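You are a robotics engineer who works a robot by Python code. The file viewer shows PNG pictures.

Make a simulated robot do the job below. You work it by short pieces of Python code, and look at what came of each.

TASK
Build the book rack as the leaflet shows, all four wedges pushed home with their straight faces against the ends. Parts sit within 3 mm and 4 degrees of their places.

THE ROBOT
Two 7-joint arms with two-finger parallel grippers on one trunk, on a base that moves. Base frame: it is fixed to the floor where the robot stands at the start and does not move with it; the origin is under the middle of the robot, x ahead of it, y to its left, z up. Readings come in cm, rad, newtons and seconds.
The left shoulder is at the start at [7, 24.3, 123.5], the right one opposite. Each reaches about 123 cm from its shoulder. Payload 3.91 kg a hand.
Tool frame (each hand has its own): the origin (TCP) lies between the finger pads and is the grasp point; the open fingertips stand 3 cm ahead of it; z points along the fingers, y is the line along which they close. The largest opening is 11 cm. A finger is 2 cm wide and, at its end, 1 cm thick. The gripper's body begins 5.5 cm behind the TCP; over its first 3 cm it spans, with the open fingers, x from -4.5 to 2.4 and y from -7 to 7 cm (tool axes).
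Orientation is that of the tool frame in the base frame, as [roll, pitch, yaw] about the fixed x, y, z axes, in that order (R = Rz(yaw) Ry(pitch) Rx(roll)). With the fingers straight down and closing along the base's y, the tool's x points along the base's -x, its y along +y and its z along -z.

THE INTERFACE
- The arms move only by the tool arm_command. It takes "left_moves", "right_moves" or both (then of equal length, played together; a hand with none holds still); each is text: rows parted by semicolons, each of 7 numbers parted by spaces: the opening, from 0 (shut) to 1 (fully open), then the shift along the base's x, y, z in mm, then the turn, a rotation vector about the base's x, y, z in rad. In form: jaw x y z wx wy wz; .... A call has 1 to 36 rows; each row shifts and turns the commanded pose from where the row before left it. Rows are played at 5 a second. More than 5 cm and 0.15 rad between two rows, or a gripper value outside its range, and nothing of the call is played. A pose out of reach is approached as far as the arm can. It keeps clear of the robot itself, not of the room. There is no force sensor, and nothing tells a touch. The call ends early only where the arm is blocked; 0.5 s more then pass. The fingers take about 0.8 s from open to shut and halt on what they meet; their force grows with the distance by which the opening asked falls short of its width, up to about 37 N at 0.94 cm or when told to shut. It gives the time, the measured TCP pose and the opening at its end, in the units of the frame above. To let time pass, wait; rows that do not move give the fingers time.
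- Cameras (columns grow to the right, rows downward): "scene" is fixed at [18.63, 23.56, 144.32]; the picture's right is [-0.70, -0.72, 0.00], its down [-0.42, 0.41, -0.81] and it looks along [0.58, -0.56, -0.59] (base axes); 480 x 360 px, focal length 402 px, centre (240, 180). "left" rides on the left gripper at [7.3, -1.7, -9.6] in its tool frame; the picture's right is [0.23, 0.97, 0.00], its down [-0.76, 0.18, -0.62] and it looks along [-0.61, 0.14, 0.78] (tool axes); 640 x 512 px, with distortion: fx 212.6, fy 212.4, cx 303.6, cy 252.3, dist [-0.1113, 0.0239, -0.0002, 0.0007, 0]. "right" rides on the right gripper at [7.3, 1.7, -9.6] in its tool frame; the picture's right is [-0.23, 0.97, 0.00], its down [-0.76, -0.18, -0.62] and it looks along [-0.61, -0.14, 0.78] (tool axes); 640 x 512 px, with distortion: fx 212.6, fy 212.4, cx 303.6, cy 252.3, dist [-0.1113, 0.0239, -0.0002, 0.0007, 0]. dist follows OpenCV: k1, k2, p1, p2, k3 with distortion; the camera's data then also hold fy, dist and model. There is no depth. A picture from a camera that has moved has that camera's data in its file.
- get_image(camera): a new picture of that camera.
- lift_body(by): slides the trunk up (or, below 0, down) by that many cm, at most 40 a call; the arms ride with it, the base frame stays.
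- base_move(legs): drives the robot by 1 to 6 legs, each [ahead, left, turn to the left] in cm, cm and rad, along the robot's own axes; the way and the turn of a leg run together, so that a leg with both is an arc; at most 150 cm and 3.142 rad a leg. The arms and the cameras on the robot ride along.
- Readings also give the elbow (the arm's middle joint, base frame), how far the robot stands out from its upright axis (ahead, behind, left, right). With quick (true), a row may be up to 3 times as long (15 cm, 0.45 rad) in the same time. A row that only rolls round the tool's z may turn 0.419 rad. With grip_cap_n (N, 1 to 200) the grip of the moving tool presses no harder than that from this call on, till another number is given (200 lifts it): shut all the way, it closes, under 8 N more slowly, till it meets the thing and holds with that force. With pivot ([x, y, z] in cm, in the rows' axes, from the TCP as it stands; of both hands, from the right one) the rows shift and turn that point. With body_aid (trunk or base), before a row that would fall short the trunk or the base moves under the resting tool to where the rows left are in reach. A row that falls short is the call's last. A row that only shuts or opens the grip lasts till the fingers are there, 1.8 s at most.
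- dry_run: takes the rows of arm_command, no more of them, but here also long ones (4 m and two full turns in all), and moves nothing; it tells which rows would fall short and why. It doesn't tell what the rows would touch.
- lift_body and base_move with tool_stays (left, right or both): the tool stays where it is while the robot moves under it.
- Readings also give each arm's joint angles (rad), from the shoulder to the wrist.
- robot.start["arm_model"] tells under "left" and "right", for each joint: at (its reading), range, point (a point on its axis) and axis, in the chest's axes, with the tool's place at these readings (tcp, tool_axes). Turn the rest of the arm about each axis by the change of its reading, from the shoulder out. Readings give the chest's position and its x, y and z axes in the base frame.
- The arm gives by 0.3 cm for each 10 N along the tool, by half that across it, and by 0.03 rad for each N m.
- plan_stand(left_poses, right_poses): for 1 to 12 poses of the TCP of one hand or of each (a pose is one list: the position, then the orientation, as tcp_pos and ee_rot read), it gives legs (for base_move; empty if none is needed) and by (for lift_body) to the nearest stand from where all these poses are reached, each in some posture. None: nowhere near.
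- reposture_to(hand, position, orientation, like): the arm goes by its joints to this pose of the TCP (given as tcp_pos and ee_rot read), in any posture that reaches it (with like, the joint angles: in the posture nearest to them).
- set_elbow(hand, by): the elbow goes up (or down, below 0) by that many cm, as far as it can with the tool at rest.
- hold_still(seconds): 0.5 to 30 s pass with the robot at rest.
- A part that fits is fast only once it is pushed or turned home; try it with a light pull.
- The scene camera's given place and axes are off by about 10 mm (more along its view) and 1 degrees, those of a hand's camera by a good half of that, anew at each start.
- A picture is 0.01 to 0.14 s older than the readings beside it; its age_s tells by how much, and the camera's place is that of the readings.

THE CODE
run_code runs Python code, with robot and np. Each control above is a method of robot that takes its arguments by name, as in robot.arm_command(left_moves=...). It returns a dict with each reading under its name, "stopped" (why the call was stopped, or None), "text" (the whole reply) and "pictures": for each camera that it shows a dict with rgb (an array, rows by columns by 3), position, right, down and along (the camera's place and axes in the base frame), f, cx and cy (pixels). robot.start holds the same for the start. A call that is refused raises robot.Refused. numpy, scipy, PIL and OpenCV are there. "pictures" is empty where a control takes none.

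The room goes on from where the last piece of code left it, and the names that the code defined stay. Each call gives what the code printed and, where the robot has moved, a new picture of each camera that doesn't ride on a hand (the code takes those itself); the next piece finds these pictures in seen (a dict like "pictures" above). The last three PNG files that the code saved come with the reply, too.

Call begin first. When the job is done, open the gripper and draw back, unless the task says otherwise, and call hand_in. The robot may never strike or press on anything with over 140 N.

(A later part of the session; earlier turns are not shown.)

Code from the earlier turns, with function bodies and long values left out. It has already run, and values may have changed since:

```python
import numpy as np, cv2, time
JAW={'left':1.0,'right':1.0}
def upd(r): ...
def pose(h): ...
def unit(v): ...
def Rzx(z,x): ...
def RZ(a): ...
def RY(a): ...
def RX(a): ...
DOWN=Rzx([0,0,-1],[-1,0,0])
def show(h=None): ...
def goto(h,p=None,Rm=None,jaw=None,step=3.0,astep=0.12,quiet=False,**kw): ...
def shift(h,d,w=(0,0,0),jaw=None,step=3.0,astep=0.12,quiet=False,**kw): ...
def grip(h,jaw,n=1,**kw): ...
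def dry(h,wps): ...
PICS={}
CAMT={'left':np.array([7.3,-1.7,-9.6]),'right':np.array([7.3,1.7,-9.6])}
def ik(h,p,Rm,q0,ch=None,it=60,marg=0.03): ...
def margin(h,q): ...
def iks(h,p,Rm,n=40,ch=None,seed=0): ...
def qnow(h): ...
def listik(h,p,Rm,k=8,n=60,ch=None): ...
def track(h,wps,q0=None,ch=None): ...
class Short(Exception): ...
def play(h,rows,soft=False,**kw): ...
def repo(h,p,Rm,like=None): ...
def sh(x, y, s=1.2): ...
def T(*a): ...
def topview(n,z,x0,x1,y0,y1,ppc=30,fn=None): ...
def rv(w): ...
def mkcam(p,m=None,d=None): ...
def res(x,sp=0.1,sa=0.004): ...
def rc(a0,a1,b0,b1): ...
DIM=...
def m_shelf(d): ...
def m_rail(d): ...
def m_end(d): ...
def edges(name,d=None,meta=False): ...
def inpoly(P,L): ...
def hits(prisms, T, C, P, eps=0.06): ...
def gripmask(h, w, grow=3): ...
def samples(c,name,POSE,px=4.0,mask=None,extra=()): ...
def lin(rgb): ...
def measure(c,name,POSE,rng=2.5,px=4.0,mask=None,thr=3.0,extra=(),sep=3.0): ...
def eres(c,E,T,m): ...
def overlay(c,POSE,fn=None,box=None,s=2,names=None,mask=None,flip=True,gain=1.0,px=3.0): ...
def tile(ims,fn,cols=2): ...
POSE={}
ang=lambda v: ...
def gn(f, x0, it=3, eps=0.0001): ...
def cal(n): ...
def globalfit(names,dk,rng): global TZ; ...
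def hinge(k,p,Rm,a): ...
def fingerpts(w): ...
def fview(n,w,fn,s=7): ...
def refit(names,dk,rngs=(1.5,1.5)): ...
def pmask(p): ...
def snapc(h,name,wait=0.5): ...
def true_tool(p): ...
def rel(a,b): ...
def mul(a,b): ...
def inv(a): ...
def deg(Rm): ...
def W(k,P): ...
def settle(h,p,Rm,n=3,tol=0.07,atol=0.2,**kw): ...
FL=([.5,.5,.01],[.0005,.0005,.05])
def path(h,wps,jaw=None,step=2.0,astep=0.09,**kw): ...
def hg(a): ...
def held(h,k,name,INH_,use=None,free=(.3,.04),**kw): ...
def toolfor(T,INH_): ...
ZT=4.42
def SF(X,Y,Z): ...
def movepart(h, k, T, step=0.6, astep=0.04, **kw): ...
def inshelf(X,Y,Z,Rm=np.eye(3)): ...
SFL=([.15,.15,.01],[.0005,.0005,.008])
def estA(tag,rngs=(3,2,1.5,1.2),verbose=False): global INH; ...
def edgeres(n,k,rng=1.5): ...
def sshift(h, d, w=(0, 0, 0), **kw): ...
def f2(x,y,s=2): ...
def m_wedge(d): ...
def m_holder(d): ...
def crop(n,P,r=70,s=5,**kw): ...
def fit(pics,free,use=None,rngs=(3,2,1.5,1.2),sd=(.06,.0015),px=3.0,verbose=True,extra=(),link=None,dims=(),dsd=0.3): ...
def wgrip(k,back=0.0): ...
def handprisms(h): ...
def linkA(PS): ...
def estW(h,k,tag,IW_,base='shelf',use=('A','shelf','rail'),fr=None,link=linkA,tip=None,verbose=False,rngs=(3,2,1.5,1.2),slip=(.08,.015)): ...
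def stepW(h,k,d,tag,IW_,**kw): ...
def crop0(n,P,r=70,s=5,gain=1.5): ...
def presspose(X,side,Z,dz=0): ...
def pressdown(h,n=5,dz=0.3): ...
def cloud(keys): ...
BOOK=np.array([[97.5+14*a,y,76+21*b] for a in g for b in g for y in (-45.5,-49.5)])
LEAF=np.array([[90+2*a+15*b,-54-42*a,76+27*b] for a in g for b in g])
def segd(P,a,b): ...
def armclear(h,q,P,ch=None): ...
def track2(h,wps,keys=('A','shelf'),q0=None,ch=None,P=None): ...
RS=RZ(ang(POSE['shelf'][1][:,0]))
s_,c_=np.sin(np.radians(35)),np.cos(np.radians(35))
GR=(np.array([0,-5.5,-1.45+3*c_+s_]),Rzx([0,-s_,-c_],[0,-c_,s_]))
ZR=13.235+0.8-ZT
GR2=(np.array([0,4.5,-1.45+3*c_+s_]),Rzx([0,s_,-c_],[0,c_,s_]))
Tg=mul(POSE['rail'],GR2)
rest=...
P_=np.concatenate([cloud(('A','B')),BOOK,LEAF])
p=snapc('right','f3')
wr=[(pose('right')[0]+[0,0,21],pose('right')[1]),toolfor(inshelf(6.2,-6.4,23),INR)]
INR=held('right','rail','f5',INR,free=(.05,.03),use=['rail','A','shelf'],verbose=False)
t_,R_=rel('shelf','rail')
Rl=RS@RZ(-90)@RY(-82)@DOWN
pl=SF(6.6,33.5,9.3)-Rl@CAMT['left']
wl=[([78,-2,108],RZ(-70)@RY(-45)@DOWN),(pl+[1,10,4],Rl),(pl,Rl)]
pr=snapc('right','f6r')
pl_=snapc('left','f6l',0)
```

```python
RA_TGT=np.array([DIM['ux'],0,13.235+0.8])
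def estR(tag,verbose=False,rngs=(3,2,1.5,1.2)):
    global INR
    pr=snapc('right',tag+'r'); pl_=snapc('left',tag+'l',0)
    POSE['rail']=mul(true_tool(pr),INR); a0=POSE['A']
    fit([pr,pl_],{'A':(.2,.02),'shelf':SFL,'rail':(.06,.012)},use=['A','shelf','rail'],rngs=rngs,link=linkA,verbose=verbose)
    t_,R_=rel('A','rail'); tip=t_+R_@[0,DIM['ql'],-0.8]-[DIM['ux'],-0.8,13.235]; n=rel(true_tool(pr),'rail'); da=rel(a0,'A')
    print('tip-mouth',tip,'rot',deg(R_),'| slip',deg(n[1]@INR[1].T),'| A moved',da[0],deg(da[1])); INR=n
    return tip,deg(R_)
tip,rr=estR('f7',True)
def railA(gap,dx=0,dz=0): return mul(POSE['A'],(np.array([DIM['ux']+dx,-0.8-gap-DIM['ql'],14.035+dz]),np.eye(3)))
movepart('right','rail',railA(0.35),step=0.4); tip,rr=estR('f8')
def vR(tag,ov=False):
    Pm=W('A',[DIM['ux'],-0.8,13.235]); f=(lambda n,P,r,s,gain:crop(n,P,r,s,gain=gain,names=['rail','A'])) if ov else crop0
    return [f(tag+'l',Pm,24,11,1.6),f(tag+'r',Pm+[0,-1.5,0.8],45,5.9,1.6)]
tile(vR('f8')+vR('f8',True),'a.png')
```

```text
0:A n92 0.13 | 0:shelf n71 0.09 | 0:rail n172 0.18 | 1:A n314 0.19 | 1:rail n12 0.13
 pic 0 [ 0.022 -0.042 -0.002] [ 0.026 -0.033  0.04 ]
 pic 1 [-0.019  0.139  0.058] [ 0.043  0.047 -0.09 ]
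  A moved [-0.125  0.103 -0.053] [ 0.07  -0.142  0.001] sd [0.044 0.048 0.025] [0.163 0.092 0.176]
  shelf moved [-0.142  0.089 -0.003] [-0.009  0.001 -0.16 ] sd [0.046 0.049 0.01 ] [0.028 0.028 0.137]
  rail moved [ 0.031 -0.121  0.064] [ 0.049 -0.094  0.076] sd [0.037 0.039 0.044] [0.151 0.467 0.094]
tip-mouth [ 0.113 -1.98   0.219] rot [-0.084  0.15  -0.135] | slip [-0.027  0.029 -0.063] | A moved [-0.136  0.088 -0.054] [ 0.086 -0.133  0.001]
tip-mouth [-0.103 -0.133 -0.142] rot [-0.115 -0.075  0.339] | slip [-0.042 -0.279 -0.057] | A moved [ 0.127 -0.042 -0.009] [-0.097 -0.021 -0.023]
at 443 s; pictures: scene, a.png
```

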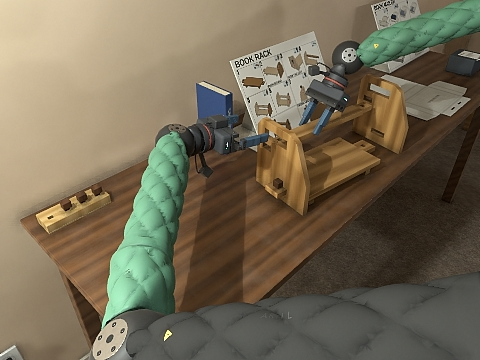

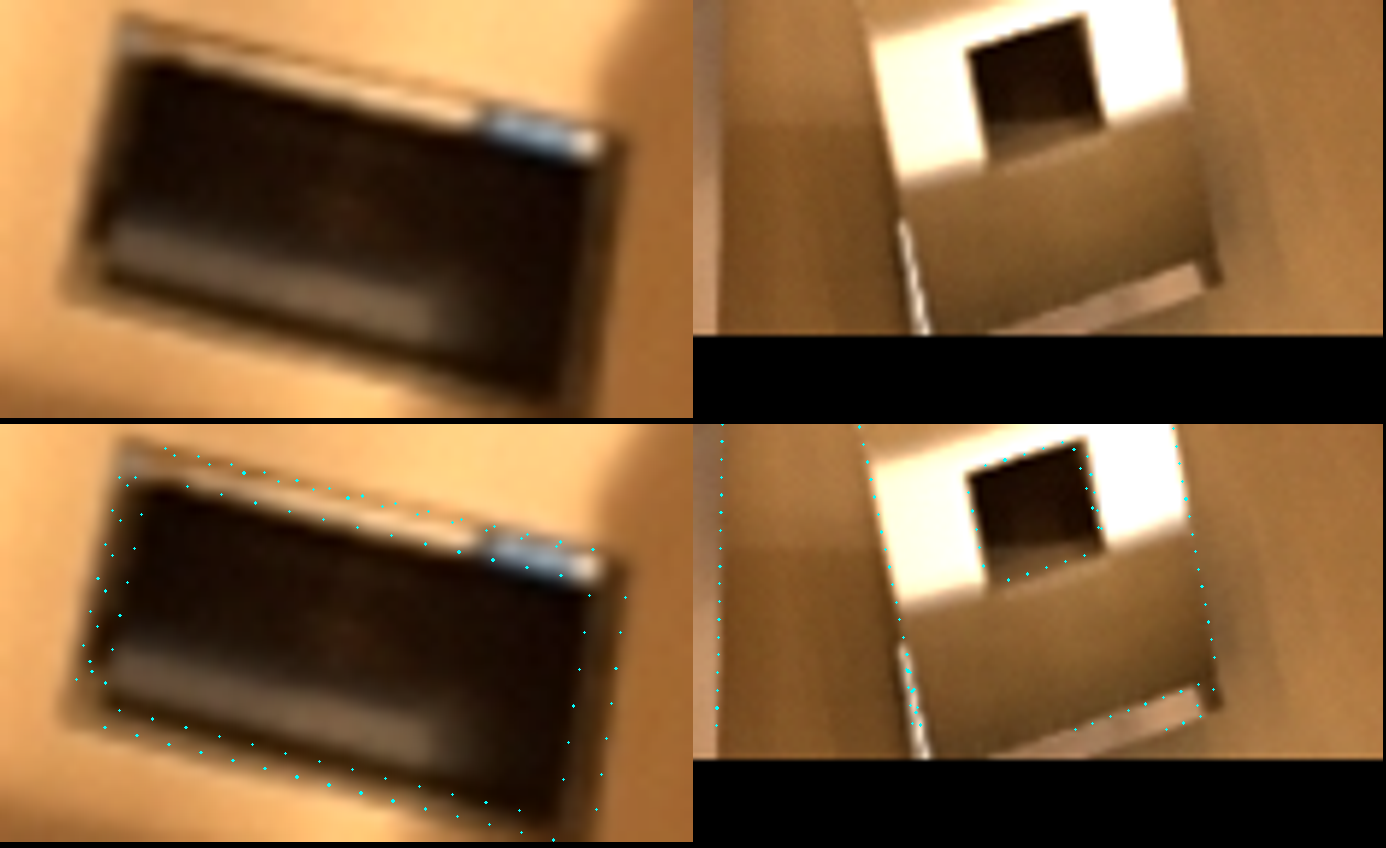

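```python
for i in range(6):
    e=np.array([-tip[0],-0.12-tip[1],-tip[2]])
    if max(abs(e[0]),abs(e[2]))<0.025: break
    e[1]=np.clip(e[1],-0.2,0.05)
    sshift('right',e*0.85,step=0.1); tip,rr=estR('f9')
tile(vR('f9')+vR('f9',True),'a.png')
```

```text
tip-mouth [-0.07  -0.187  0.007] rot [ 0.064 -0.023  0.307] | slip [0.025 0.171 0.063] | A moved [ 0.003 -0.001 -0.017] [ 0.013 -0.002 -0.018]
tip-mouth [-0.051 -0.146  0.071] rot [-0.202 -0.156  0.266] | slip [-0.089 -0.228 -0.065] | A moved [ 0.013 -0.025  0.023] [-0.053 -0.004  0.044]
tip-mouth [ 0.033 -0.142  0.03 ] rot [-0.206 -0.227  0.333] | slip [-0.094 -0.034 -0.038] | A moved [-0.042  0.028 -0.005] [-0.03  -0.019 -0.112]
tip-mouth [-0.018 -0.075  0.007] rot [-0.131 -0.296  0.28 ] | slip [-0.06   0.082 -0.038] | A moved [-0.008 -0.012 -0.016] [0.05  0.01  0.039]
at 447 s; pictures: scene, a.png
```

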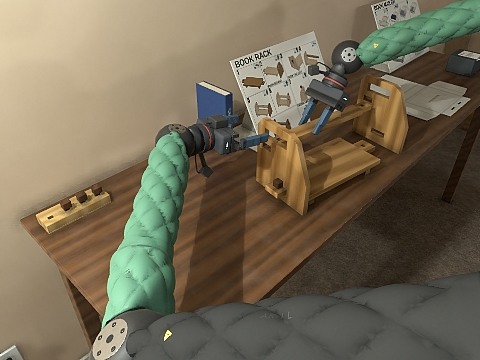

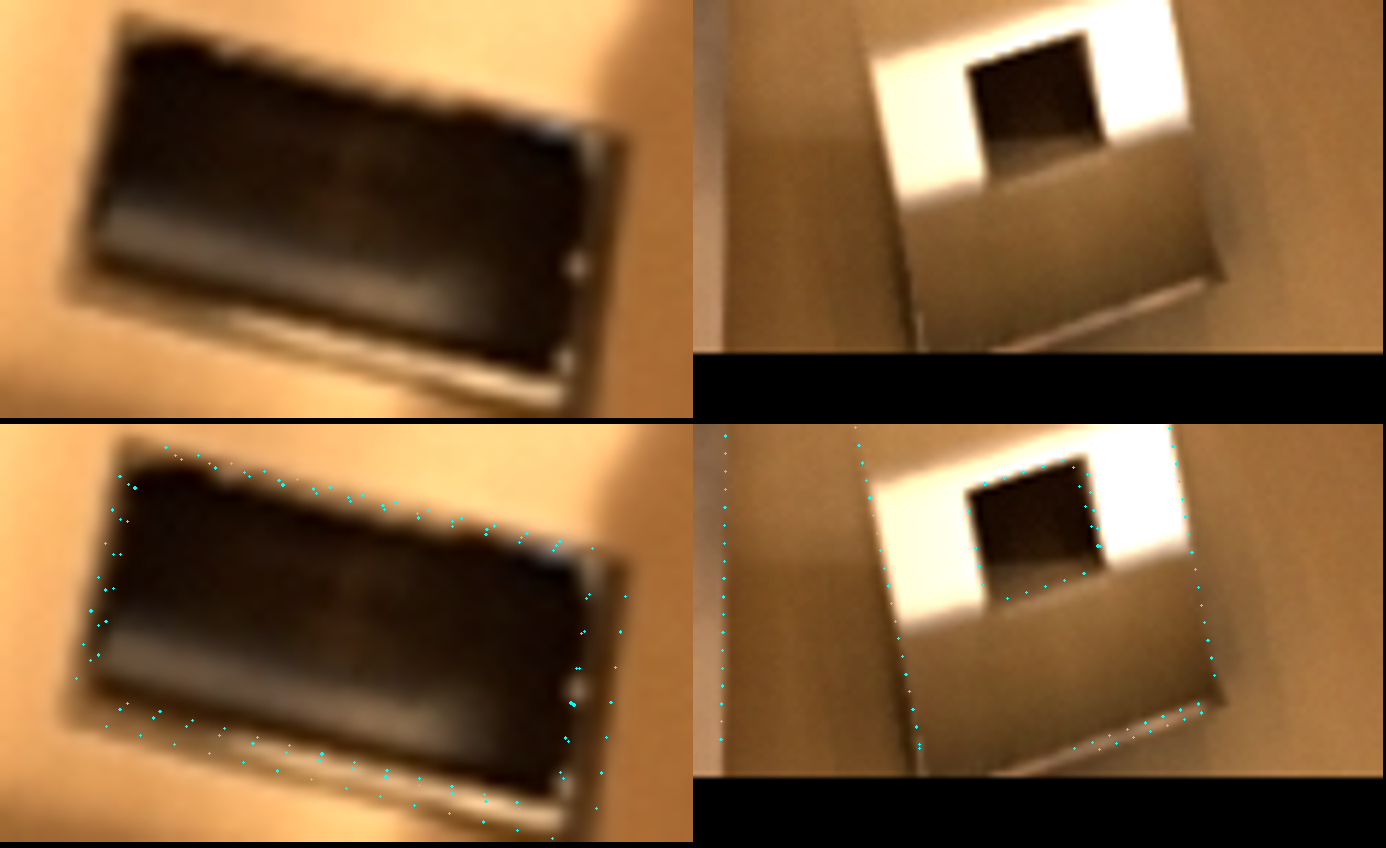

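```python
sshift('right',(0,0.4,-0.02),step=0.08); tip,rr=estR('f10')
tile(vR('f10')+vR('f10',True),'a.png')
```

```text
tip-mouth [ 0.018  0.349 -0.104] rot [-0.282 -0.188  0.277] | slip [ 0.09  -0.152  0.043] | A moved [ 0.01  -0.04  -0.005] [-0.005  0.006  0.073]
at 449 s; pictures: scene, a.png
```

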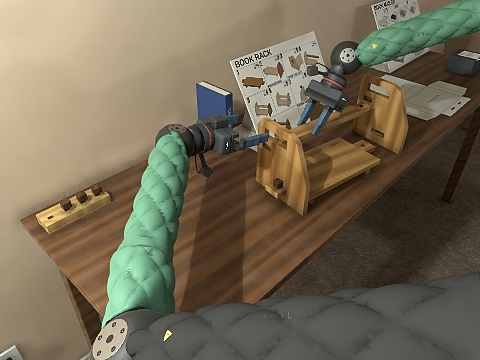

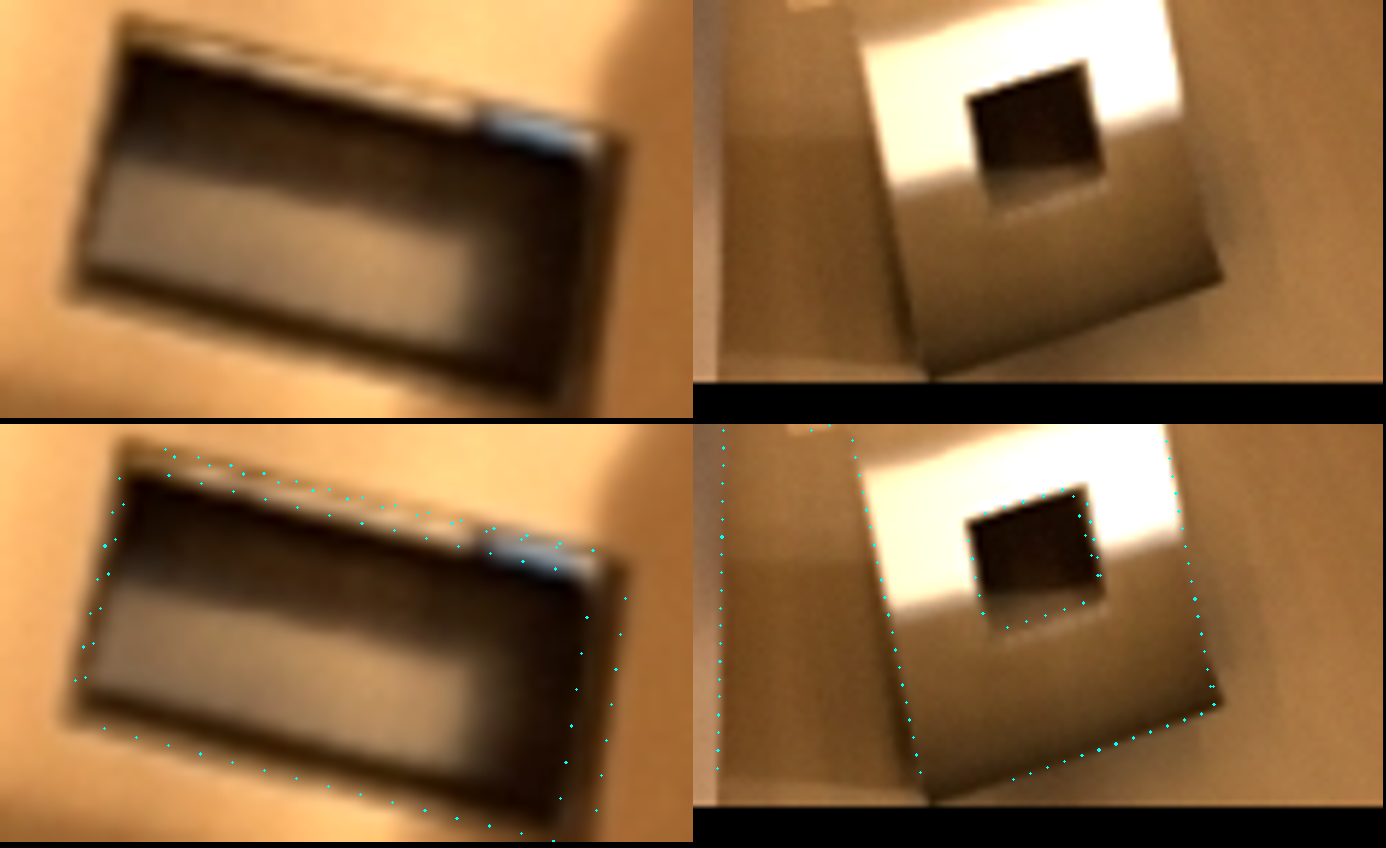

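```python
A_before=POSE['A']
for dy in [1.0,1.3,1.3,0.6]:
    sshift('right',(-0.5*tip[0],dy,-0.5*(tip[2]+0.02)),step=0.25); tip,rr=estR('f11')
    if np.linalg.norm(rel(A_before,'A')[0])>0.35 or abs(deg(rel(A_before,'A')[1])[0])>1: break
print(rel(A_before,'A')[0],deg(rel(A_before,'A')[1]))
Pm=W('A',[DIM['ux'],-0.8,13.235])
tile([crop0('f11l',Pm+[0,3,0],40,6.5),crop0('f11r',Pm+[0,-1.5,0.8],45,5.9)],'a.png')
```

```text
tip-mouth [-0.042  1.333  0.   ] rot [-0.052 -0.027  0.18 ] | slip [0.185 0.252 0.097] | A moved [ 0.041  0.088 -0.015] [0.01  0.055 0.148]
tip-mouth [0.066 2.585 0.01 ] rot [-0.489  0.025  0.125] | slip [-0.031 -0.414 -0.016] | A moved [-0.038 -0.041  0.019] [-0.052 -0.086  0.032]
tip-mouth [-0.031  3.956  0.041] rot [-0.171  0.323  0.363] | slip [0.216 0.601 0.278] | A moved [0.038 0.035 0.012] [-0.005  0.006 -0.307]
tip-mouth [-0.034  4.249  0.116] rot [1.211 0.432 0.239] | slip [ 0.156 -0.186  0.096] | A moved [ 0.05  -0.093  0.03 ] [-1.566  0.037  0.029]
[ 0.091 -0.011  0.046] [-1.613  0.015 -0.098]
at 458 s; pictures: scene, a.png
```

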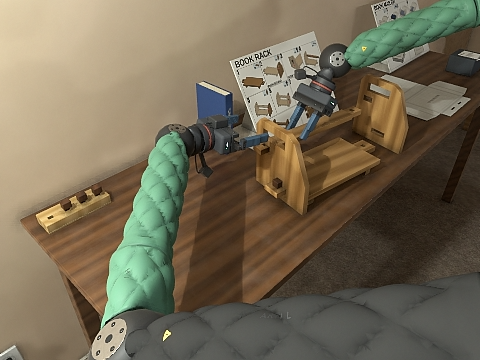

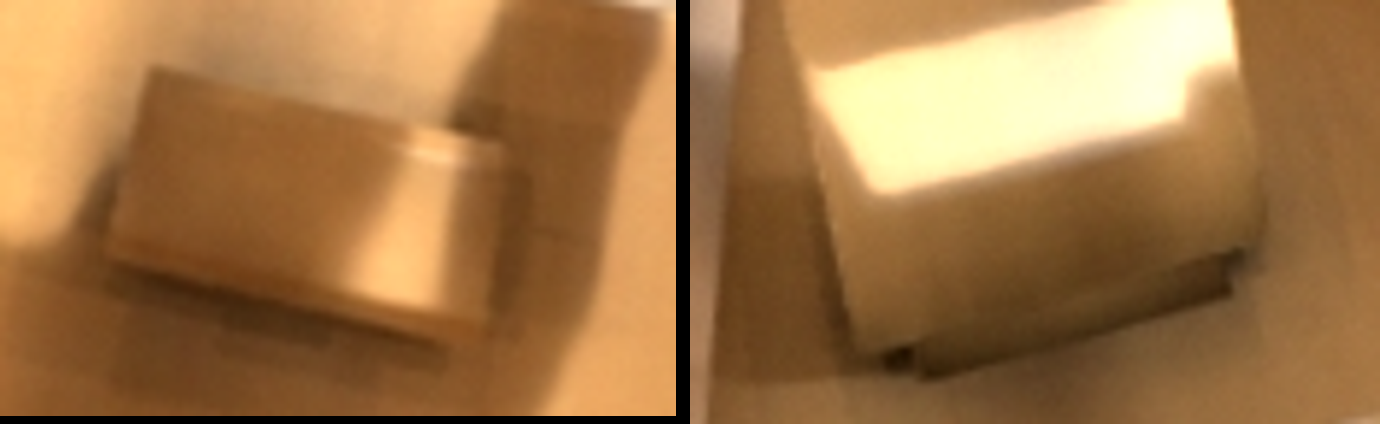

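```python
def linkA(PS):
    t,Rm=rel(PS['shelf'],PS['A']); m=t+Rm@[0,0,3.616]; return np.r_[(m-[0,15.82,3.616-ZT])/[.04,.05,.04],deg(Rm)/[2.,.2,.4]]
RS=RZ(ang(POSE['shelf'][1][:,0]))
Rl=RS@RZ(-90)@RY(-82)@DOWN
goto('left',SF(2.0,22.5,9.6),Rl,jaw=0.0,step=1.5); settle('left',SF(2.0,20.8,9.6),Rl)
tip,rr=estR('f12'); print(deg(rel('shelf','A')[1]),rel('shelf','rail')[0])
for i in range(5):
    sshift('left',(0,-0.35 if i<2 else -0.2,0),step=0.1); tip,rr=estR('f13'); ta=deg(rel('shelf','A')[1]); print('  A tilt',ta,'rail',rel('shelf','rail')[0],'left tcp',rel('shelf',pose('left'))[0])
    if ta[0]>-0.2: break
tile([crop0('f13l',Pm+[0,3,0],50,5.2),crop0('f13r',Pm+[0,-1.5,0.8],45,5.9)],'a.png')
```

```text
left at [ 75.55 -36.25  89.99] err [-0.181  0.053  0.029] ang 0.32 w 0.0 q [ 0.87  0.61 -1.11  1.58  2.38 -0.87 -1.44]
left settled [ 75.46 -37.93  90.03] err [-0.065  0.061  0.067] [ 0.385 -0.228  0.345] w 0.0
tip-mouth [-0.011  4.292  0.181] rot [1.419 0.243 0.38 ] | slip [-0.226  0.318 -0.072] | A moved [-0.004 -0.051 -0.003] [-0.051 -0.06  -0.206]
[-1.508 -0.094  0.398] [ 6.403 -0.079  9.748]
tip-mouth [-0.016  4.277  0.196] rot [1.525 0.009 0.454] | slip [-0.189  0.101 -0.151] | A moved [-0.007  0.019 -0.001] [-0.006  0.009 -0.083]
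  A tilt [-1.52  -0.084  0.368] rail [ 6.407 -0.098  9.724] left tcp [ 1.884 20.517  9.554]
tip-mouth [-0.016  4.281  0.203] rot [ 1.596 -0.072  0.446] | slip [-0.071  0.08  -0.029] | A moved [ 0.026 -0.02   0.015] [ 0.021 -0.001 -0.027]
  A tilt [-1.509 -0.085  0.368] rail [ 6.406 -0.096  9.713] left tcp [ 1.946 20.1    9.586]
tip-mouth [-0.012  4.361  0.168] rot [ 1.111 -0.184  0.372] | slip [-0.117  0.01  -0.068] | A moved [-0.037 -0.018 -0.004] [ 0.505 -0.013  0.101]
  A tilt [-1.008 -0.093  0.395] rail [ 6.401 -0.1    9.698] left tcp [ 1.92  19.824  9.562]
tip-mouth [-0.014  4.632  0.126] rot [ 0.126 -0.13   0.249] | slip [ 0.069 -0.049  0.007] | A moved [ 0.038  0.061 -0.009] [0.946 0.003 0.126]
  A tilt [-0.064 -0.084  0.566] rail [6.402 0.04  9.718] left tcp [ 1.954 19.785  9.54 ]
at 468 s; pictures: scene, a.png
```

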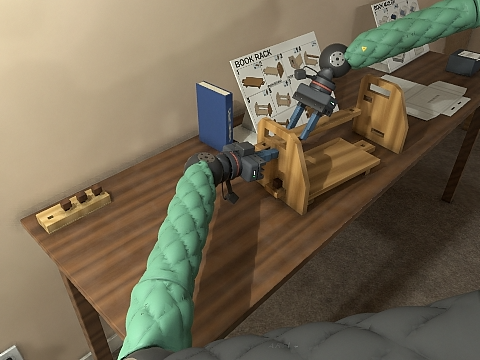

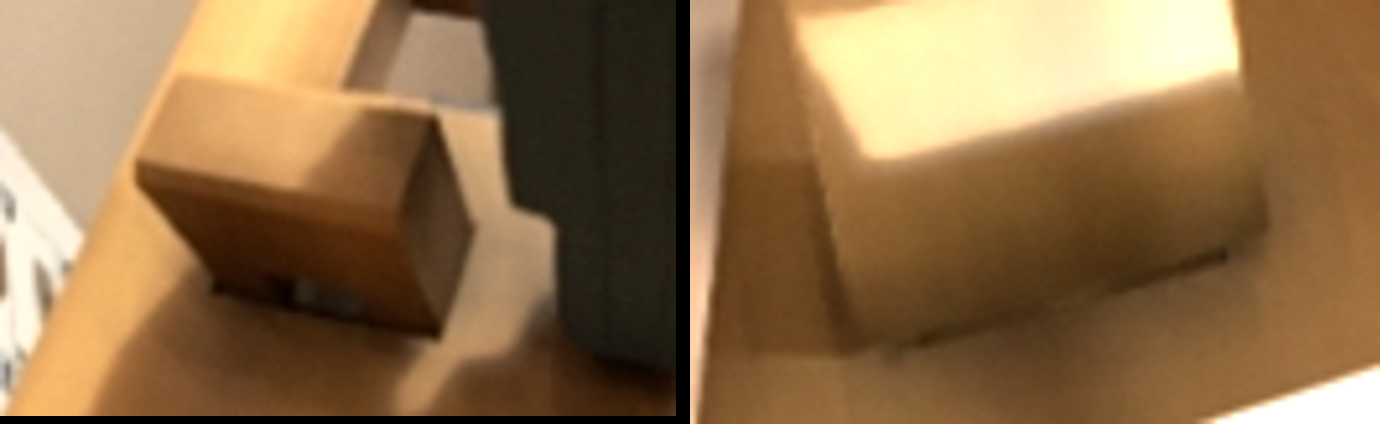

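```python
sshift('right',(-0.05,0.05,-0.1),step=0.05); tip,rr=estR('f14')
sshift('left',(0,3,0),step=0.8)
Pm=W('A',[DIM['ux'],0,13.235])
def pivot(h,P,w,d=(0,0,0),n=4,**kw):
    p0,R0=pose(h); w=POSE['shelf'][1]@np.radians(w); d=POSE['shelf'][1]@np.asarray(d,float); rows=[]; pp=p0
    for i in range(1,n+1):
        pi=P+rv(w*i/n)@(p0-P)+d*i/n; rows.append([JAW[h],*((pi-pp)*10),*(w/n)]); pp=pi
    return play(h,rows,**kw)
for i in range(3):
    pivot('right',Pm,(1.3,0,0)); tip,rr=estR('f15'); print('  A tilt',deg(rel('shelf','A')[1]),'rail',deg(rel('shelf','rail')[1]))
```

```text
tip-mouth [-0.006  4.659  0.109] rot [ 0.181 -0.234  0.079] | slip [-0.057 -0.105 -0.026] | A moved [-0.01   0.04   0.004] [ 0.018 -0.     0.18 ]
tip-mouth [-0.005  4.734  0.126] rot [1.361 0.029 0.119] | slip [ 0.263 -0.081  0.07 ] | A moved [-0.01   0.143 -0.035] [-0.014  0.016 -0.156]
  A tilt [-0.06  -0.064  0.572] rail [ 1.3   -0.027  0.692]
tip-mouth [0.016 4.686 0.19 ] rot [2.433 0.255 0.205] | slip [0.089 0.015 0.053] | A moved [ 0.012 -0.055  0.021] [ 0.021 -0.031 -0.103]
  A tilt [-0.043 -0.089  0.386] rail [2.389 0.175 0.593]
tip-mouth [0.03  4.761 0.293] rot [ 3.328 -0.042  0.033] | slip [-0.181  0.161 -0.104] | A moved [-0.108  0.036 -0.002] [0.678 0.107 0.269]
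  A tilt [0.632 0.023 0.517] rail [ 3.96  -0.004  0.549]
at 475 s; pictures: scene
```

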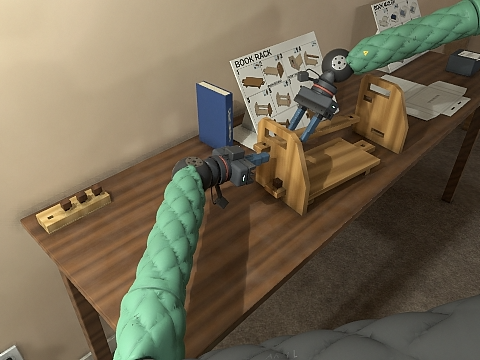

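```python
pivot('right',SF(0,15.8,-0.8),(1.0,0,0)); tip,rr=estR('f16'); print('  A tilt',deg(rel('shelf','A')[1]),'rail',deg(rel('shelf','rail')[1]))
grip('right',0.47,n=4)
pr=snapc('right','f17r'); pl_=snapc('left','f17l',0)
fit([pr,pl_],{'A':(.2,.03),'shelf':SFL,'rail':(.4,.03)},use=['A','shelf','rail'],rngs=(6,4,3,2,1.5),link=linkA)
t_,R_=rel('A','rail'); print(t_+R_@[0,DIM['ql'],-0.8]-[DIM['ux'],-0.8,13.235],'  A tilt',deg(rel('shelf','A')[1]),'rail',deg(rel('shelf','rail')[1]))
overlay(cal(pr),POSE,'a.png',mask=pr['mask'])
```

```text
tip-mouth [0.015 4.742 0.287] rot [ 3.407 -0.026  0.201] | slip [ 0.026  0.117 -0.033] | A moved [0.068 0.098 0.007] [ 0.989  0.015 -0.079]
  A tilt [1.624 0.045 0.41 ] rail [5.032 0.029 0.609]
right width 5.15
0:A n304 0.25 | 0:shelf n64 0.17 | 0:rail n128 0.16 | 1:A n237 0.12 | 1:shelf n79 0.37 | 1:rail n33 0.05
 pic 0 [0.015 0.001 0.011] [0.012 0.052 0.018]
 pic 1 [-0.02   0.008  0.042] [-0.047 -0.006 -0.028]
  A moved [ 0.059  0.075 -0.003] [ 1.973 -0.27  -0.352] sd [0.044 0.045 0.019] [0.101 0.074 0.109]
  shelf moved [ 0.022 -0.084 -0.001] [-0.001 -0.004  0.001] sd [0.056 0.045 0.01 ] [0.028 0.028 0.138]
  rail moved [-0.144 -0.131 -0.654] [ 2.447 -0.426 -0.609] sd [0.046 0.083 0.07 ] [0.269 0.645 0.121]
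[0.03  4.975 0.35 ]   A tilt [3.616 0.007 0.057] rail [ 7.511 -0.136  0.004]
at 478 s; pictures: scene, a.png
```

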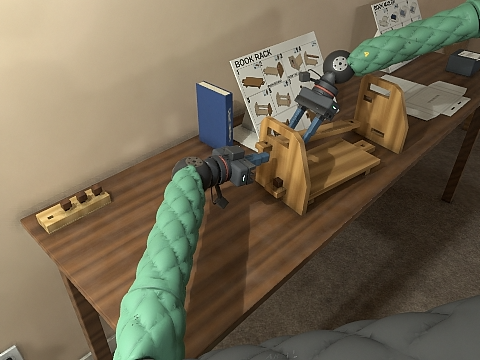

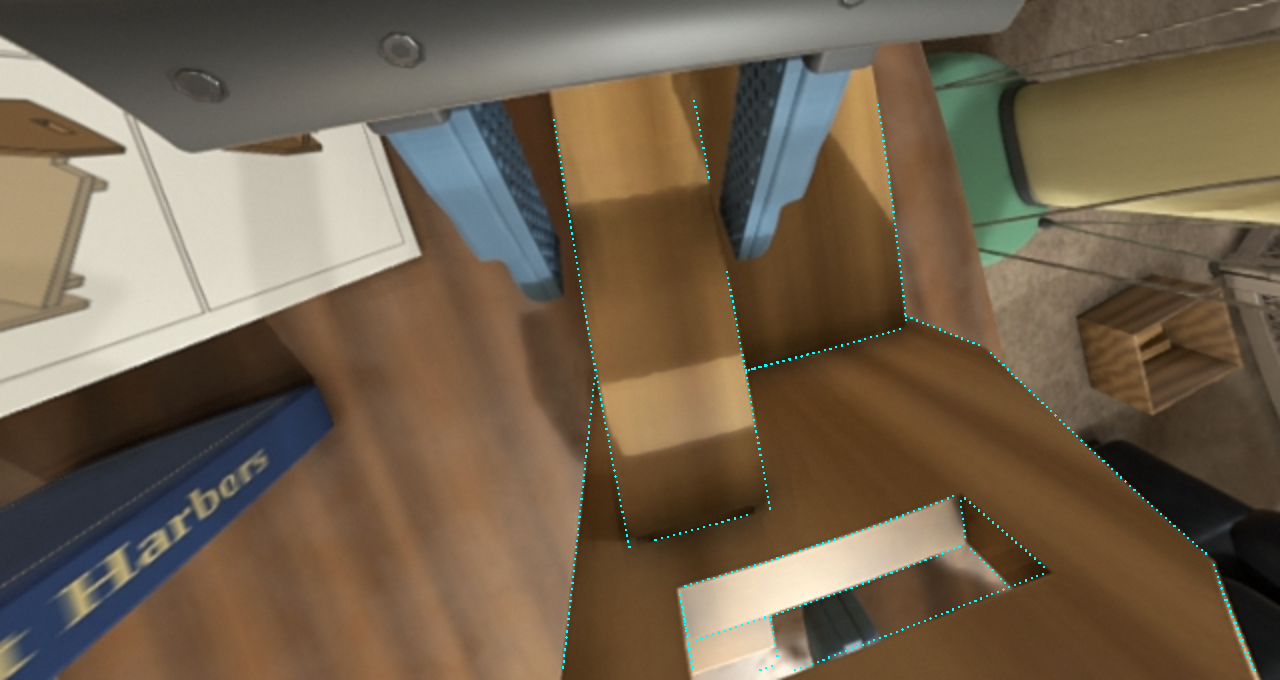

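```python
p0,R0=pose('right')
path('right',[(p0+[0,-1,8],R0),(p0+[-2,-10,22],R0)],jaw=0.6,step=2.5)
Rh=RS@Rzx([0,1,0],[1,0,0]); TB=mul(POSE['B'],(np.array([2.0,-2.3,19.48]),Rzx([0,1,0],[1,0,0])))
wr=[(TB[0]+[-1,-9,20],TB[1]),(TB[0]+RS@[0,-8,0],TB[1])]
track2('right',wr,keys=('A','B'))
path('right',wr,jaw=0.327,step=3,astep=0.1)
p0,R0=pose('left')
Tg=mul(POSE['rail'],(GR[0]+[0,0,-0.1],GR[1]))
wl=[(p0+[0,5,10],R0),(p0+[0,3,24],RS@RZ(-90)@RY(-35)@DOWN),(SF(6.2,16,30),RS@RX(-35)@RZ(0)@DOWN),(SF(6.2,2,28),Tg[1]),(Tg[0]+[0,0,8],Tg[1]),Tg]
track2('left',wl,keys=('A','B')); dry('left',wl)
```

```text
right at [ 75.75 -65.17 112.51] err [-0.09 -0.19  0.06] [ 0.114 -0.012  0.115] w 6.63 q [ 1.85  1.09 -1.85  1.8  -0.91  1.03 -0.96]
ok [ 1.7   1.34 -1.9   1.28  0.1   1.53 -0.19] marg 0.48 el [  21. -111.  125.] clear [44.  22.2 16.1]
ok [ 1.43  1.22 -1.99  1.15  0.19  1.57 -0.52] marg 0.44 el [  26. -109.  120.] clear [42.6 22.7 13. ]
right at [ 71.71 -97.94  95.33] err [ 0.149  0.227 -0.15 ] [0.115 0.102 0.109] w 3.63 q [ 1.44  1.24 -1.97  1.2   0.18  1.55 -0.51]
ok [ 0.95  0.7  -1.08  1.66  2.43 -0.9  -1.34] marg 0.44 el [ 41.  22. 100.] clear [55.8 22.1 12.2]
ok [ 1.57  0.66 -1.46  1.73  1.95 -1.19 -0.67] marg 0.51 el [ 50.  20. 124.] clear [58.7 26.4 16.4]
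ok [ 1.67  0.47 -1.67  1.58  2.04 -1.02  0.87] marg 0.79 el [ 55.  10. 128.] clear [54.5 26.1 16.5]
ok [ 1.87  0.17 -1.96  1.46  2.2  -0.88  2.49] marg 0.51 el [ 57.  -5. 138.] clear [49.3 23.5 15.1]
ok [ 1.74  0.01 -2.01  1.34  2.15 -0.77  2.52] marg 0.42 el [ 59. -13. 131.] clear [38.6 14.7 12.2]
ok [ 1.65 -0.01 -2.06  1.3   2.11 -0.71  2.49] marg 0.39 el [ 59. -15. 126.] clear [34.2  7.8  8.6]
every row is in reach
at 486 s; pictures: scene
```

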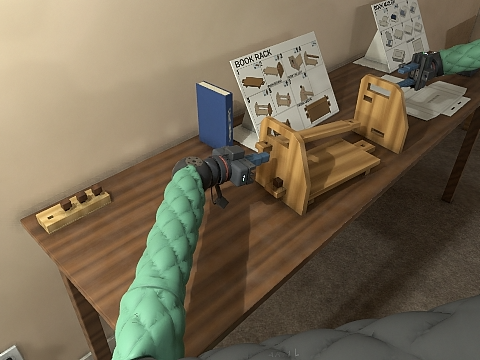

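```python
path('left',wl[:4],jaw=0.0,step=3,astep=0.1)
GR=(np.array([0,-5.5,-2.2+3*c_+s_]),GR[1]); Tg=mul(POSE['rail'],GR)
goto('left',Tg[0]+[0,0,5.5],Tg[1],jaw=0.58,step=2)
pl_=snapc('left','h1l'); pr=snapc('right','h1r',0)
fit([pl_,pr],{'shelf':SFL,'rail':(.4,.03),'B':FL},use=['B','shelf','rail'],rngs=(6,4,3,2,1.5))
print(rel('shelf','rail')[0],deg(rel('shelf','rail')[1]),rel('rail',true_tool(pl_))[0])
overlay(cal(pl_),POSE,'a.png',mask=pl_['mask']); overlay(cal(pr),POSE,'b.png',mask=pr['mask'])
```

```text
left at [ 77.33 -57.25 108.45] err [-0.134 -0.12   0.043] [0.125 0.34  0.036] w 0.0 q [ 1.87  0.18 -1.94  1.5   2.18 -0.88  2.52]
left at [ 76.54 -64.89  93.69] err [-0.019 -0.039  0.062] ang 0.25 w 6.35 q [ 1.71  0.02 -2.02  1.36  2.09 -0.74  2.54]
0:B n109 0.08 | 0:shelf n91 0.11 | 0:rail n169 0.08 | 1:B n396 0.17 | 1:rail n28 0.19
 pic 0 [ 0.017  0.041 -0.07 ] [ 0.054 -0.026 -0.052]
 pic 1 [-0.003 -0.034  0.021] [ 0.015 -0.046  0.041]
  shelf moved [-0.073  0.     0.001] [-0.001  0.001  0.157] sd [0.065 0.046 0.01 ] [0.029 0.029 0.175]
  rail moved [-0.106 -0.384  0.094] [0.279 0.407 0.229] sd [0.048 0.05  0.057] [0.205 0.972 0.149]
  B moved [0.043 0.104 0.001] [-0.002  0.005 -0.11 ] sd [0.045 0.045 0.01 ] [0.028 0.027 0.117]
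[ 6.229 -0.601  7.704] [7.742 0.305 0.048] [ 0.007 -4.361  6.147]
at 499 s; pictures: scene, a.png, b.png
```

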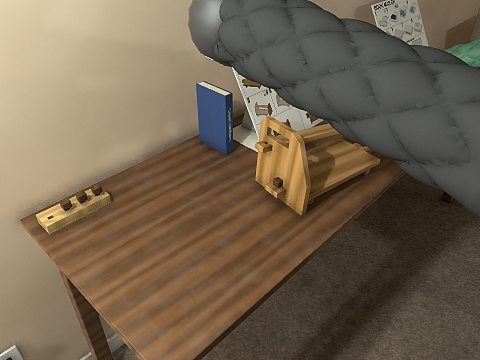

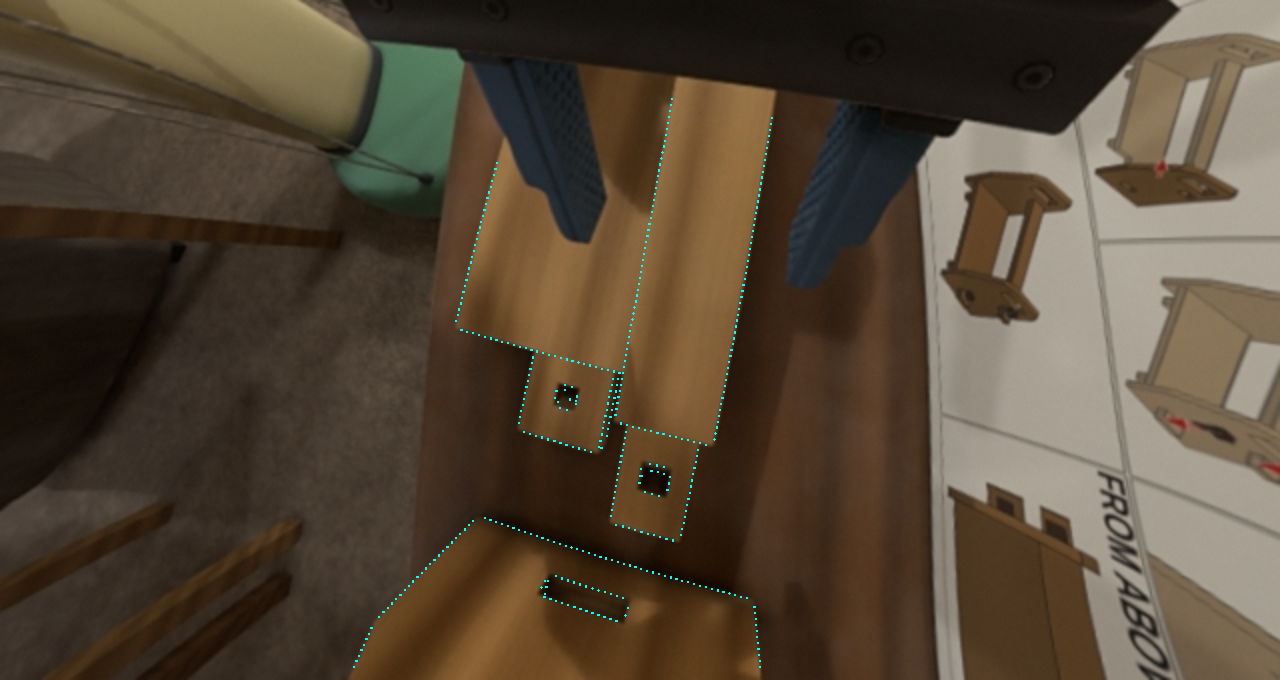

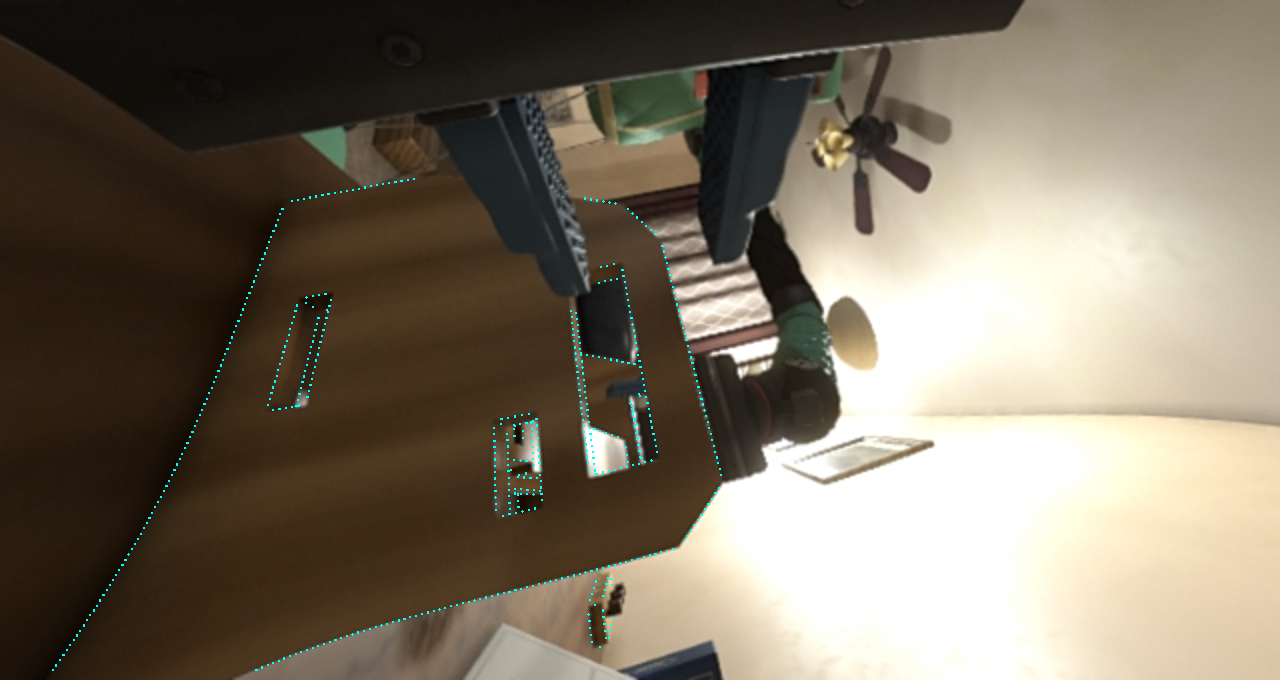

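```python
s4,c4=np.sin(np.radians(40)),np.cos(np.radians(40))
GR=(np.array([0,-6.5,-2.1+3*c4+s4]),Rzx([0,-s4,-c4],[0,-c4,s4]))
POSE['rail']=(POSE['rail'][0],POSE['shelf'][1]@RX(7.7))
Tg=mul(POSE['rail'],GR); goto('left',Tg[0]+[0,0,3],Tg[1],step=1); goto('left',*Tg,step=0.6); settle('left',*Tg)
pl_=snapc('left','h2l'); fit([pl_],{'shelf':(.03,.001),'rail':(.1,.005)},use=['B','shelf','rail'],verbose=False)
t_,R_=rel('rail',true_tool(pl_)); print(t_,deg(R_@GR[1].T),armclear('left',qnow('left'),cloud(('A',))))
assert abs(t_[0])<0.25
grip('left',0.0)
pl_=snapc('left','h3l'); fit([pl_],{'shelf':(.03,.001),'rail':(.1,.008)},use=['B','shelf','rail'],verbose=False)
INR=rel(true_tool(pl_),'rail'); print(rel('shelf','rail')[0],deg(rel('shelf','rail')[1]),inv(INR)[0])
def estL(tag,verbose=False):
    global INR
    pl_=snapc('left',tag+'l'); POSE['rail']=mul(true_tool(pl_),INR); s0=POSE['shelf']
    fit([pl_],{'shelf':SFL,'rail':(.05,.01)},use=['B','shelf','rail'],verbose=verbose); n=rel(true_tool(pl_),'rail')
    t_,R_=rel('shelf','rail'); print('rail',t_,deg(R_),'left tip',t_+R_@[0,15,0],'right tip',t_+R_@[0,-19.65,0],'slip',deg(n[1]@INR[1].T),'shelf',rel(s0,'shelf')[0]); INR=n
pivot('left',W('rail',[0,15.8,-0.8]),(-3.7,0,0),n=8); estL('h4')
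pivot('left',SF(0,15.8,-0.8),(-3.3,0,0),n=8); estL('h5')
overlay(cal('h5l'),POSE,'a.png',mask=PICS['h5l']['mask'])
```

```text
left at [ 76.27 -66.24  91.02] err [-0.083 -0.017 -0.06 ] ang 0.28 w 6.35 q [ 1.65  0.03 -1.99  1.35  2.09 -0.68  2.51]
left at [ 76.24 -66.16  88.07] err [-0.113  0.063 -0.01 ] ang 0.26 w 6.35 q [ 1.61  0.02 -2.    1.33  2.07 -0.66  2.49]
left settled [ 76.33 -66.22  88.11] err [-0.023  0.003  0.03 ] [-0.137  0.079  0.123] w 6.35
[-0.036 -6.422  0.782] [0.019 0.059 0.13 ] [33.6, 6.7, 8.1]
left width 4.39
[ 6.171 -0.587  7.623] [ 7.799 -0.021 -0.287] [ 0.037 -6.51   0.815]
rail [ 6.276 -0.753  8.631] [ 4.331  0.158 -0.364] left tip [ 6.373 14.204  9.763] right tip [  6.15  -20.346   7.147] slip [-0.055 -0.277 -0.107] shelf [-0.045  0.085  0.001]
rail [ 6.232 -0.122  9.457] [ 0.841  0.283 -0.3  ] left tip [ 6.311 14.876  9.677] right tip [  6.129 -19.77    9.169] slip [-0.075  0.034 -0.024] shelf [ 0.054  0.035 -0.   ]
at 510 s; pictures: scene, a.png
```

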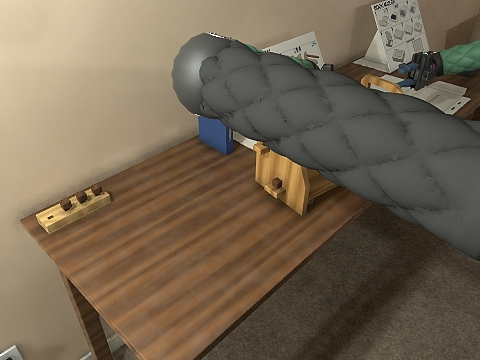

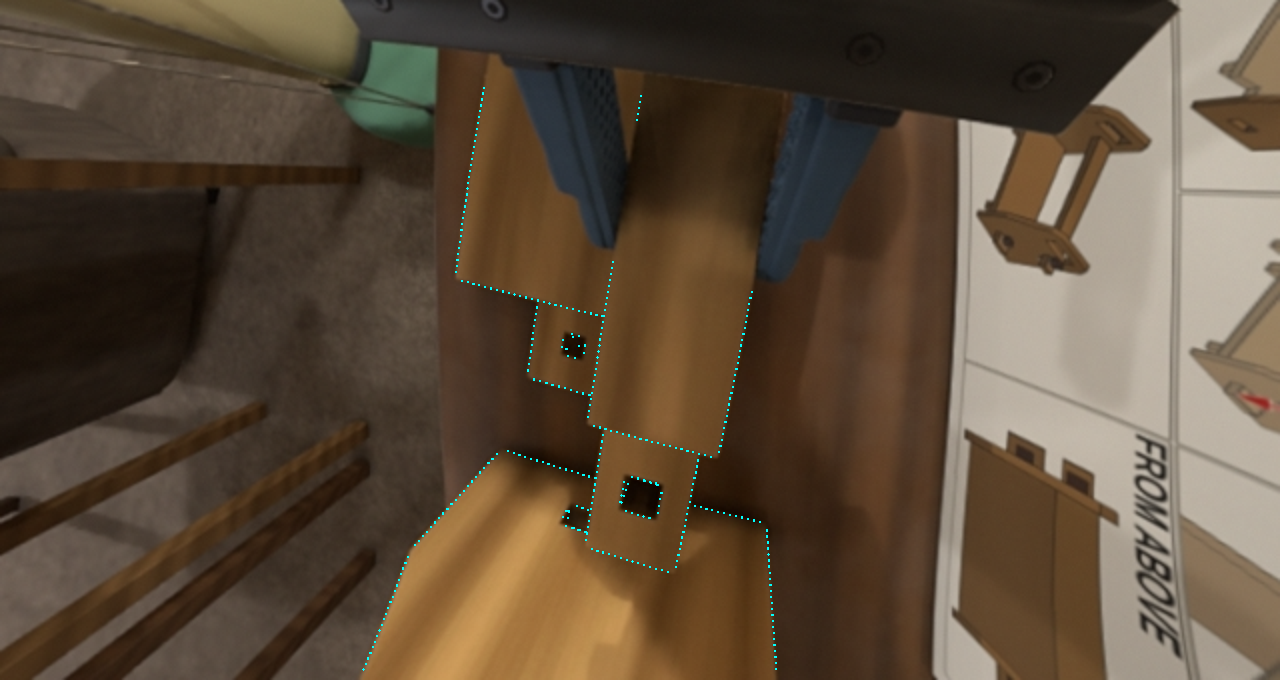

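```python
pivot('left',SF(6.2,15.8,8.8),(-0.8,0,0.25),d=(-0.05,0.12,-0.03),n=4); estL('h6')
TB=mul(POSE['B'],(np.array([2.0,-2.25,19.48]),Rzx([0,1,0],[1,0,0])))
goto('right',TB[0]+RS@[0,-3.2,0],TB[1],step=1); settle('right',TB[0]+RS@[0,-3.2,0],TB[1])
pr=snapc('right','h7r'); fit([pr],{'B':FL},use=['B'],verbose=False); t_,R_=rel('B',true_tool(pr)); print(t_,deg(R_@Rzx([0,1,0],[1,0,0]).T))
assert abs(t_[2]-19.48)<0.2
sshift('right',(2.0-t_[0],-2.25-t_[1],19.48-t_[2]),step=0.5)
pr=snapc('right','h8r'); fit([pr],{'B':(.1,.005)},use=['B'],verbose=False); t_,R_=rel('B',true_tool(pr)); print(t_,deg(R_@Rzx([0,1,0],[1,0,0]).T))
assert abs(t_[2]-19.48)<0.25 and abs(t_[1]+2.25)<0.3
grip('right',0.0)
pr=snapc('right','h9r'); fit([pr],{'B':(.1,.008)},use=['B'],verbose=False); INH=rel(true_tool(pr),'B'); print(inv(INH)[0],rel('shelf','B')[0],deg(rel('shelf','B')[1]))
```

```text
rail [ 6.341 -0.025  9.686] [ 0.059  0.487 -0.254] left tip [ 6.407 14.975  9.701] right tip [  6.254 -19.674   9.667] slip [-0.031 -0.13  -0.021] shelf [-0.016 -0.002  0.001]
right at [ 72.07 -93.28  95.4 ] err [-0.118 -0.029 -0.081] ang 0.33 w 3.63 q [ 1.47  1.26 -1.96  1.31  0.17  1.44 -0.5 ]
right settled [ 72.17 -93.25  95.43] err [-0.018  0.001 -0.051] [-0.087 -0.168 -0.354] w 3.63
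[ 2.057 -5.382 19.544] [-0.049 -0.138 -0.073]
[ 1.943 -2.186 19.482] [-0.092 -0.144 -0.266]
right width 2.07
[ 2.003 -2.22  19.517] [  3.242 -29.149  -4.562] [-0.088 -0.01   0.097]
at 519 s; pictures: scene
```

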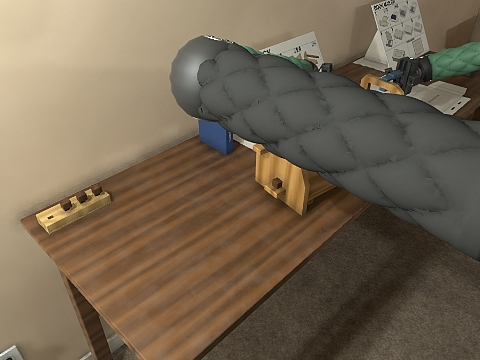

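```python
def estB(tag,verbose=False,rngs=(3,2,1.5,1.2),holdrail=True,sr=(.05,.008)):
    global INR,INH
    pr=snapc('right',tag+'r'); pl_=snapc('left',tag+'l',0)
    POSE['B']=mul(true_tool(pr),INH); s0=POSE['shelf']
    if holdrail: POSE['rail']=mul(true_tool(pl_),INR)
    fit([pl_,pr],{'shelf':SFL,'rail':sr,'B':(.15,.012)},use=['B','shelf','rail'],rngs=rngs,verbose=verbose)
    n=rel(true_tool(pr),'B'); sl=deg(n[1]@INH[1].T); INH=n
    if holdrail: INR=rel(true_tool(pl_),'rail')
    tb,Rb=rel('shelf','B'); lo=tb+Rb@[0,.8,3.616]-[0,-19.68,-.8]
    tr,Rr_=rel('B','rail'); up=tr+Rr_@[0,-19.65,-.8]-[DIM['ux'],.8,13.235]
    print('mouth-lowtip',lo,'Brot',deg(Rb),'| railtip-mouth',up,'rail Y %.2f'%rel('shelf','rail')[0][1],deg(rel('shelf','rail')[1]),'| shelf',rel(s0,'shelf')[0][:2],'slip',sl)
    return lo,deg(Rb),up
sshift('right',(0,0,0.6),step=0.3); POSE['B']=mul(pose('right'),INH)
movepart('right','B',inshelf(0,-22.3,-ZT+0.45),step=0.8); lo,rb,up=estB('i1')
movepart('right','B',inshelf(0,-21.2,-ZT+0.15),step=0.3); lo,rb,up=estB('i2',True)
overlay(cal('i2l'),POSE,'a.png',mask=PICS['i2l']['mask'],box=(230,0,450,210),s=5,gain=1.4); overlay(cal('i2r'),POSE,'b.png',mask=PICS['i2r']['mask'],box=(300,20,520,220),s=5,gain=1.4)
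```

```text
mouth-lowtip [-0.041 -1.85   0.511] Brot [-0.075 -0.166  0.165] | railtip-mouth [ 0.147  1.808 -0.57 ] rail Y -0.04 [ 0.126  0.519 -0.166] | shelf [ 0.039 -0.023] slip [ 0.005 -0.007 -0.058]
0:B n278 0.16 | 0:shelf n80 0.09 | 0:rail n135 0.13 | 1:B n368 0.26 | 1:rail n34 0.08
 pic 0 [ 0.007  0.009 -0.037] [ 0.021 -0.04  -0.027]
 pic 1 [-0.016 -0.052  0.052] [0.005 0.03  0.025]
  shelf moved [-0.032  0.043 -0.   ] [ 0.    -0.    -0.061] sd [0.06  0.044 0.01 ] [0.029 0.029 0.187]
  rail moved [ 0.011  0.029 -0.016] [ 0.012 -0.068 -0.017] sd [0.036 0.032 0.041] [0.138 0.341 0.117]
  B moved [-0.013 -0.036  0.061] [ 0.197 -0.045  0.242] sd [0.04  0.038 0.036] [0.098 0.074 0.115]
mouth-lowtip [ 0.024 -0.723  0.161] Brot [ 0.11  -0.208  0.435] | railtip-mouth [ 0.102  0.709 -0.182] rail Y -0.02 [ 0.097  0.469 -0.159] | shelf [-0.037  0.039] slip [ 0.201 -0.216 -0.052]
at 524 s; pictures: scene, a.png, b.png
```

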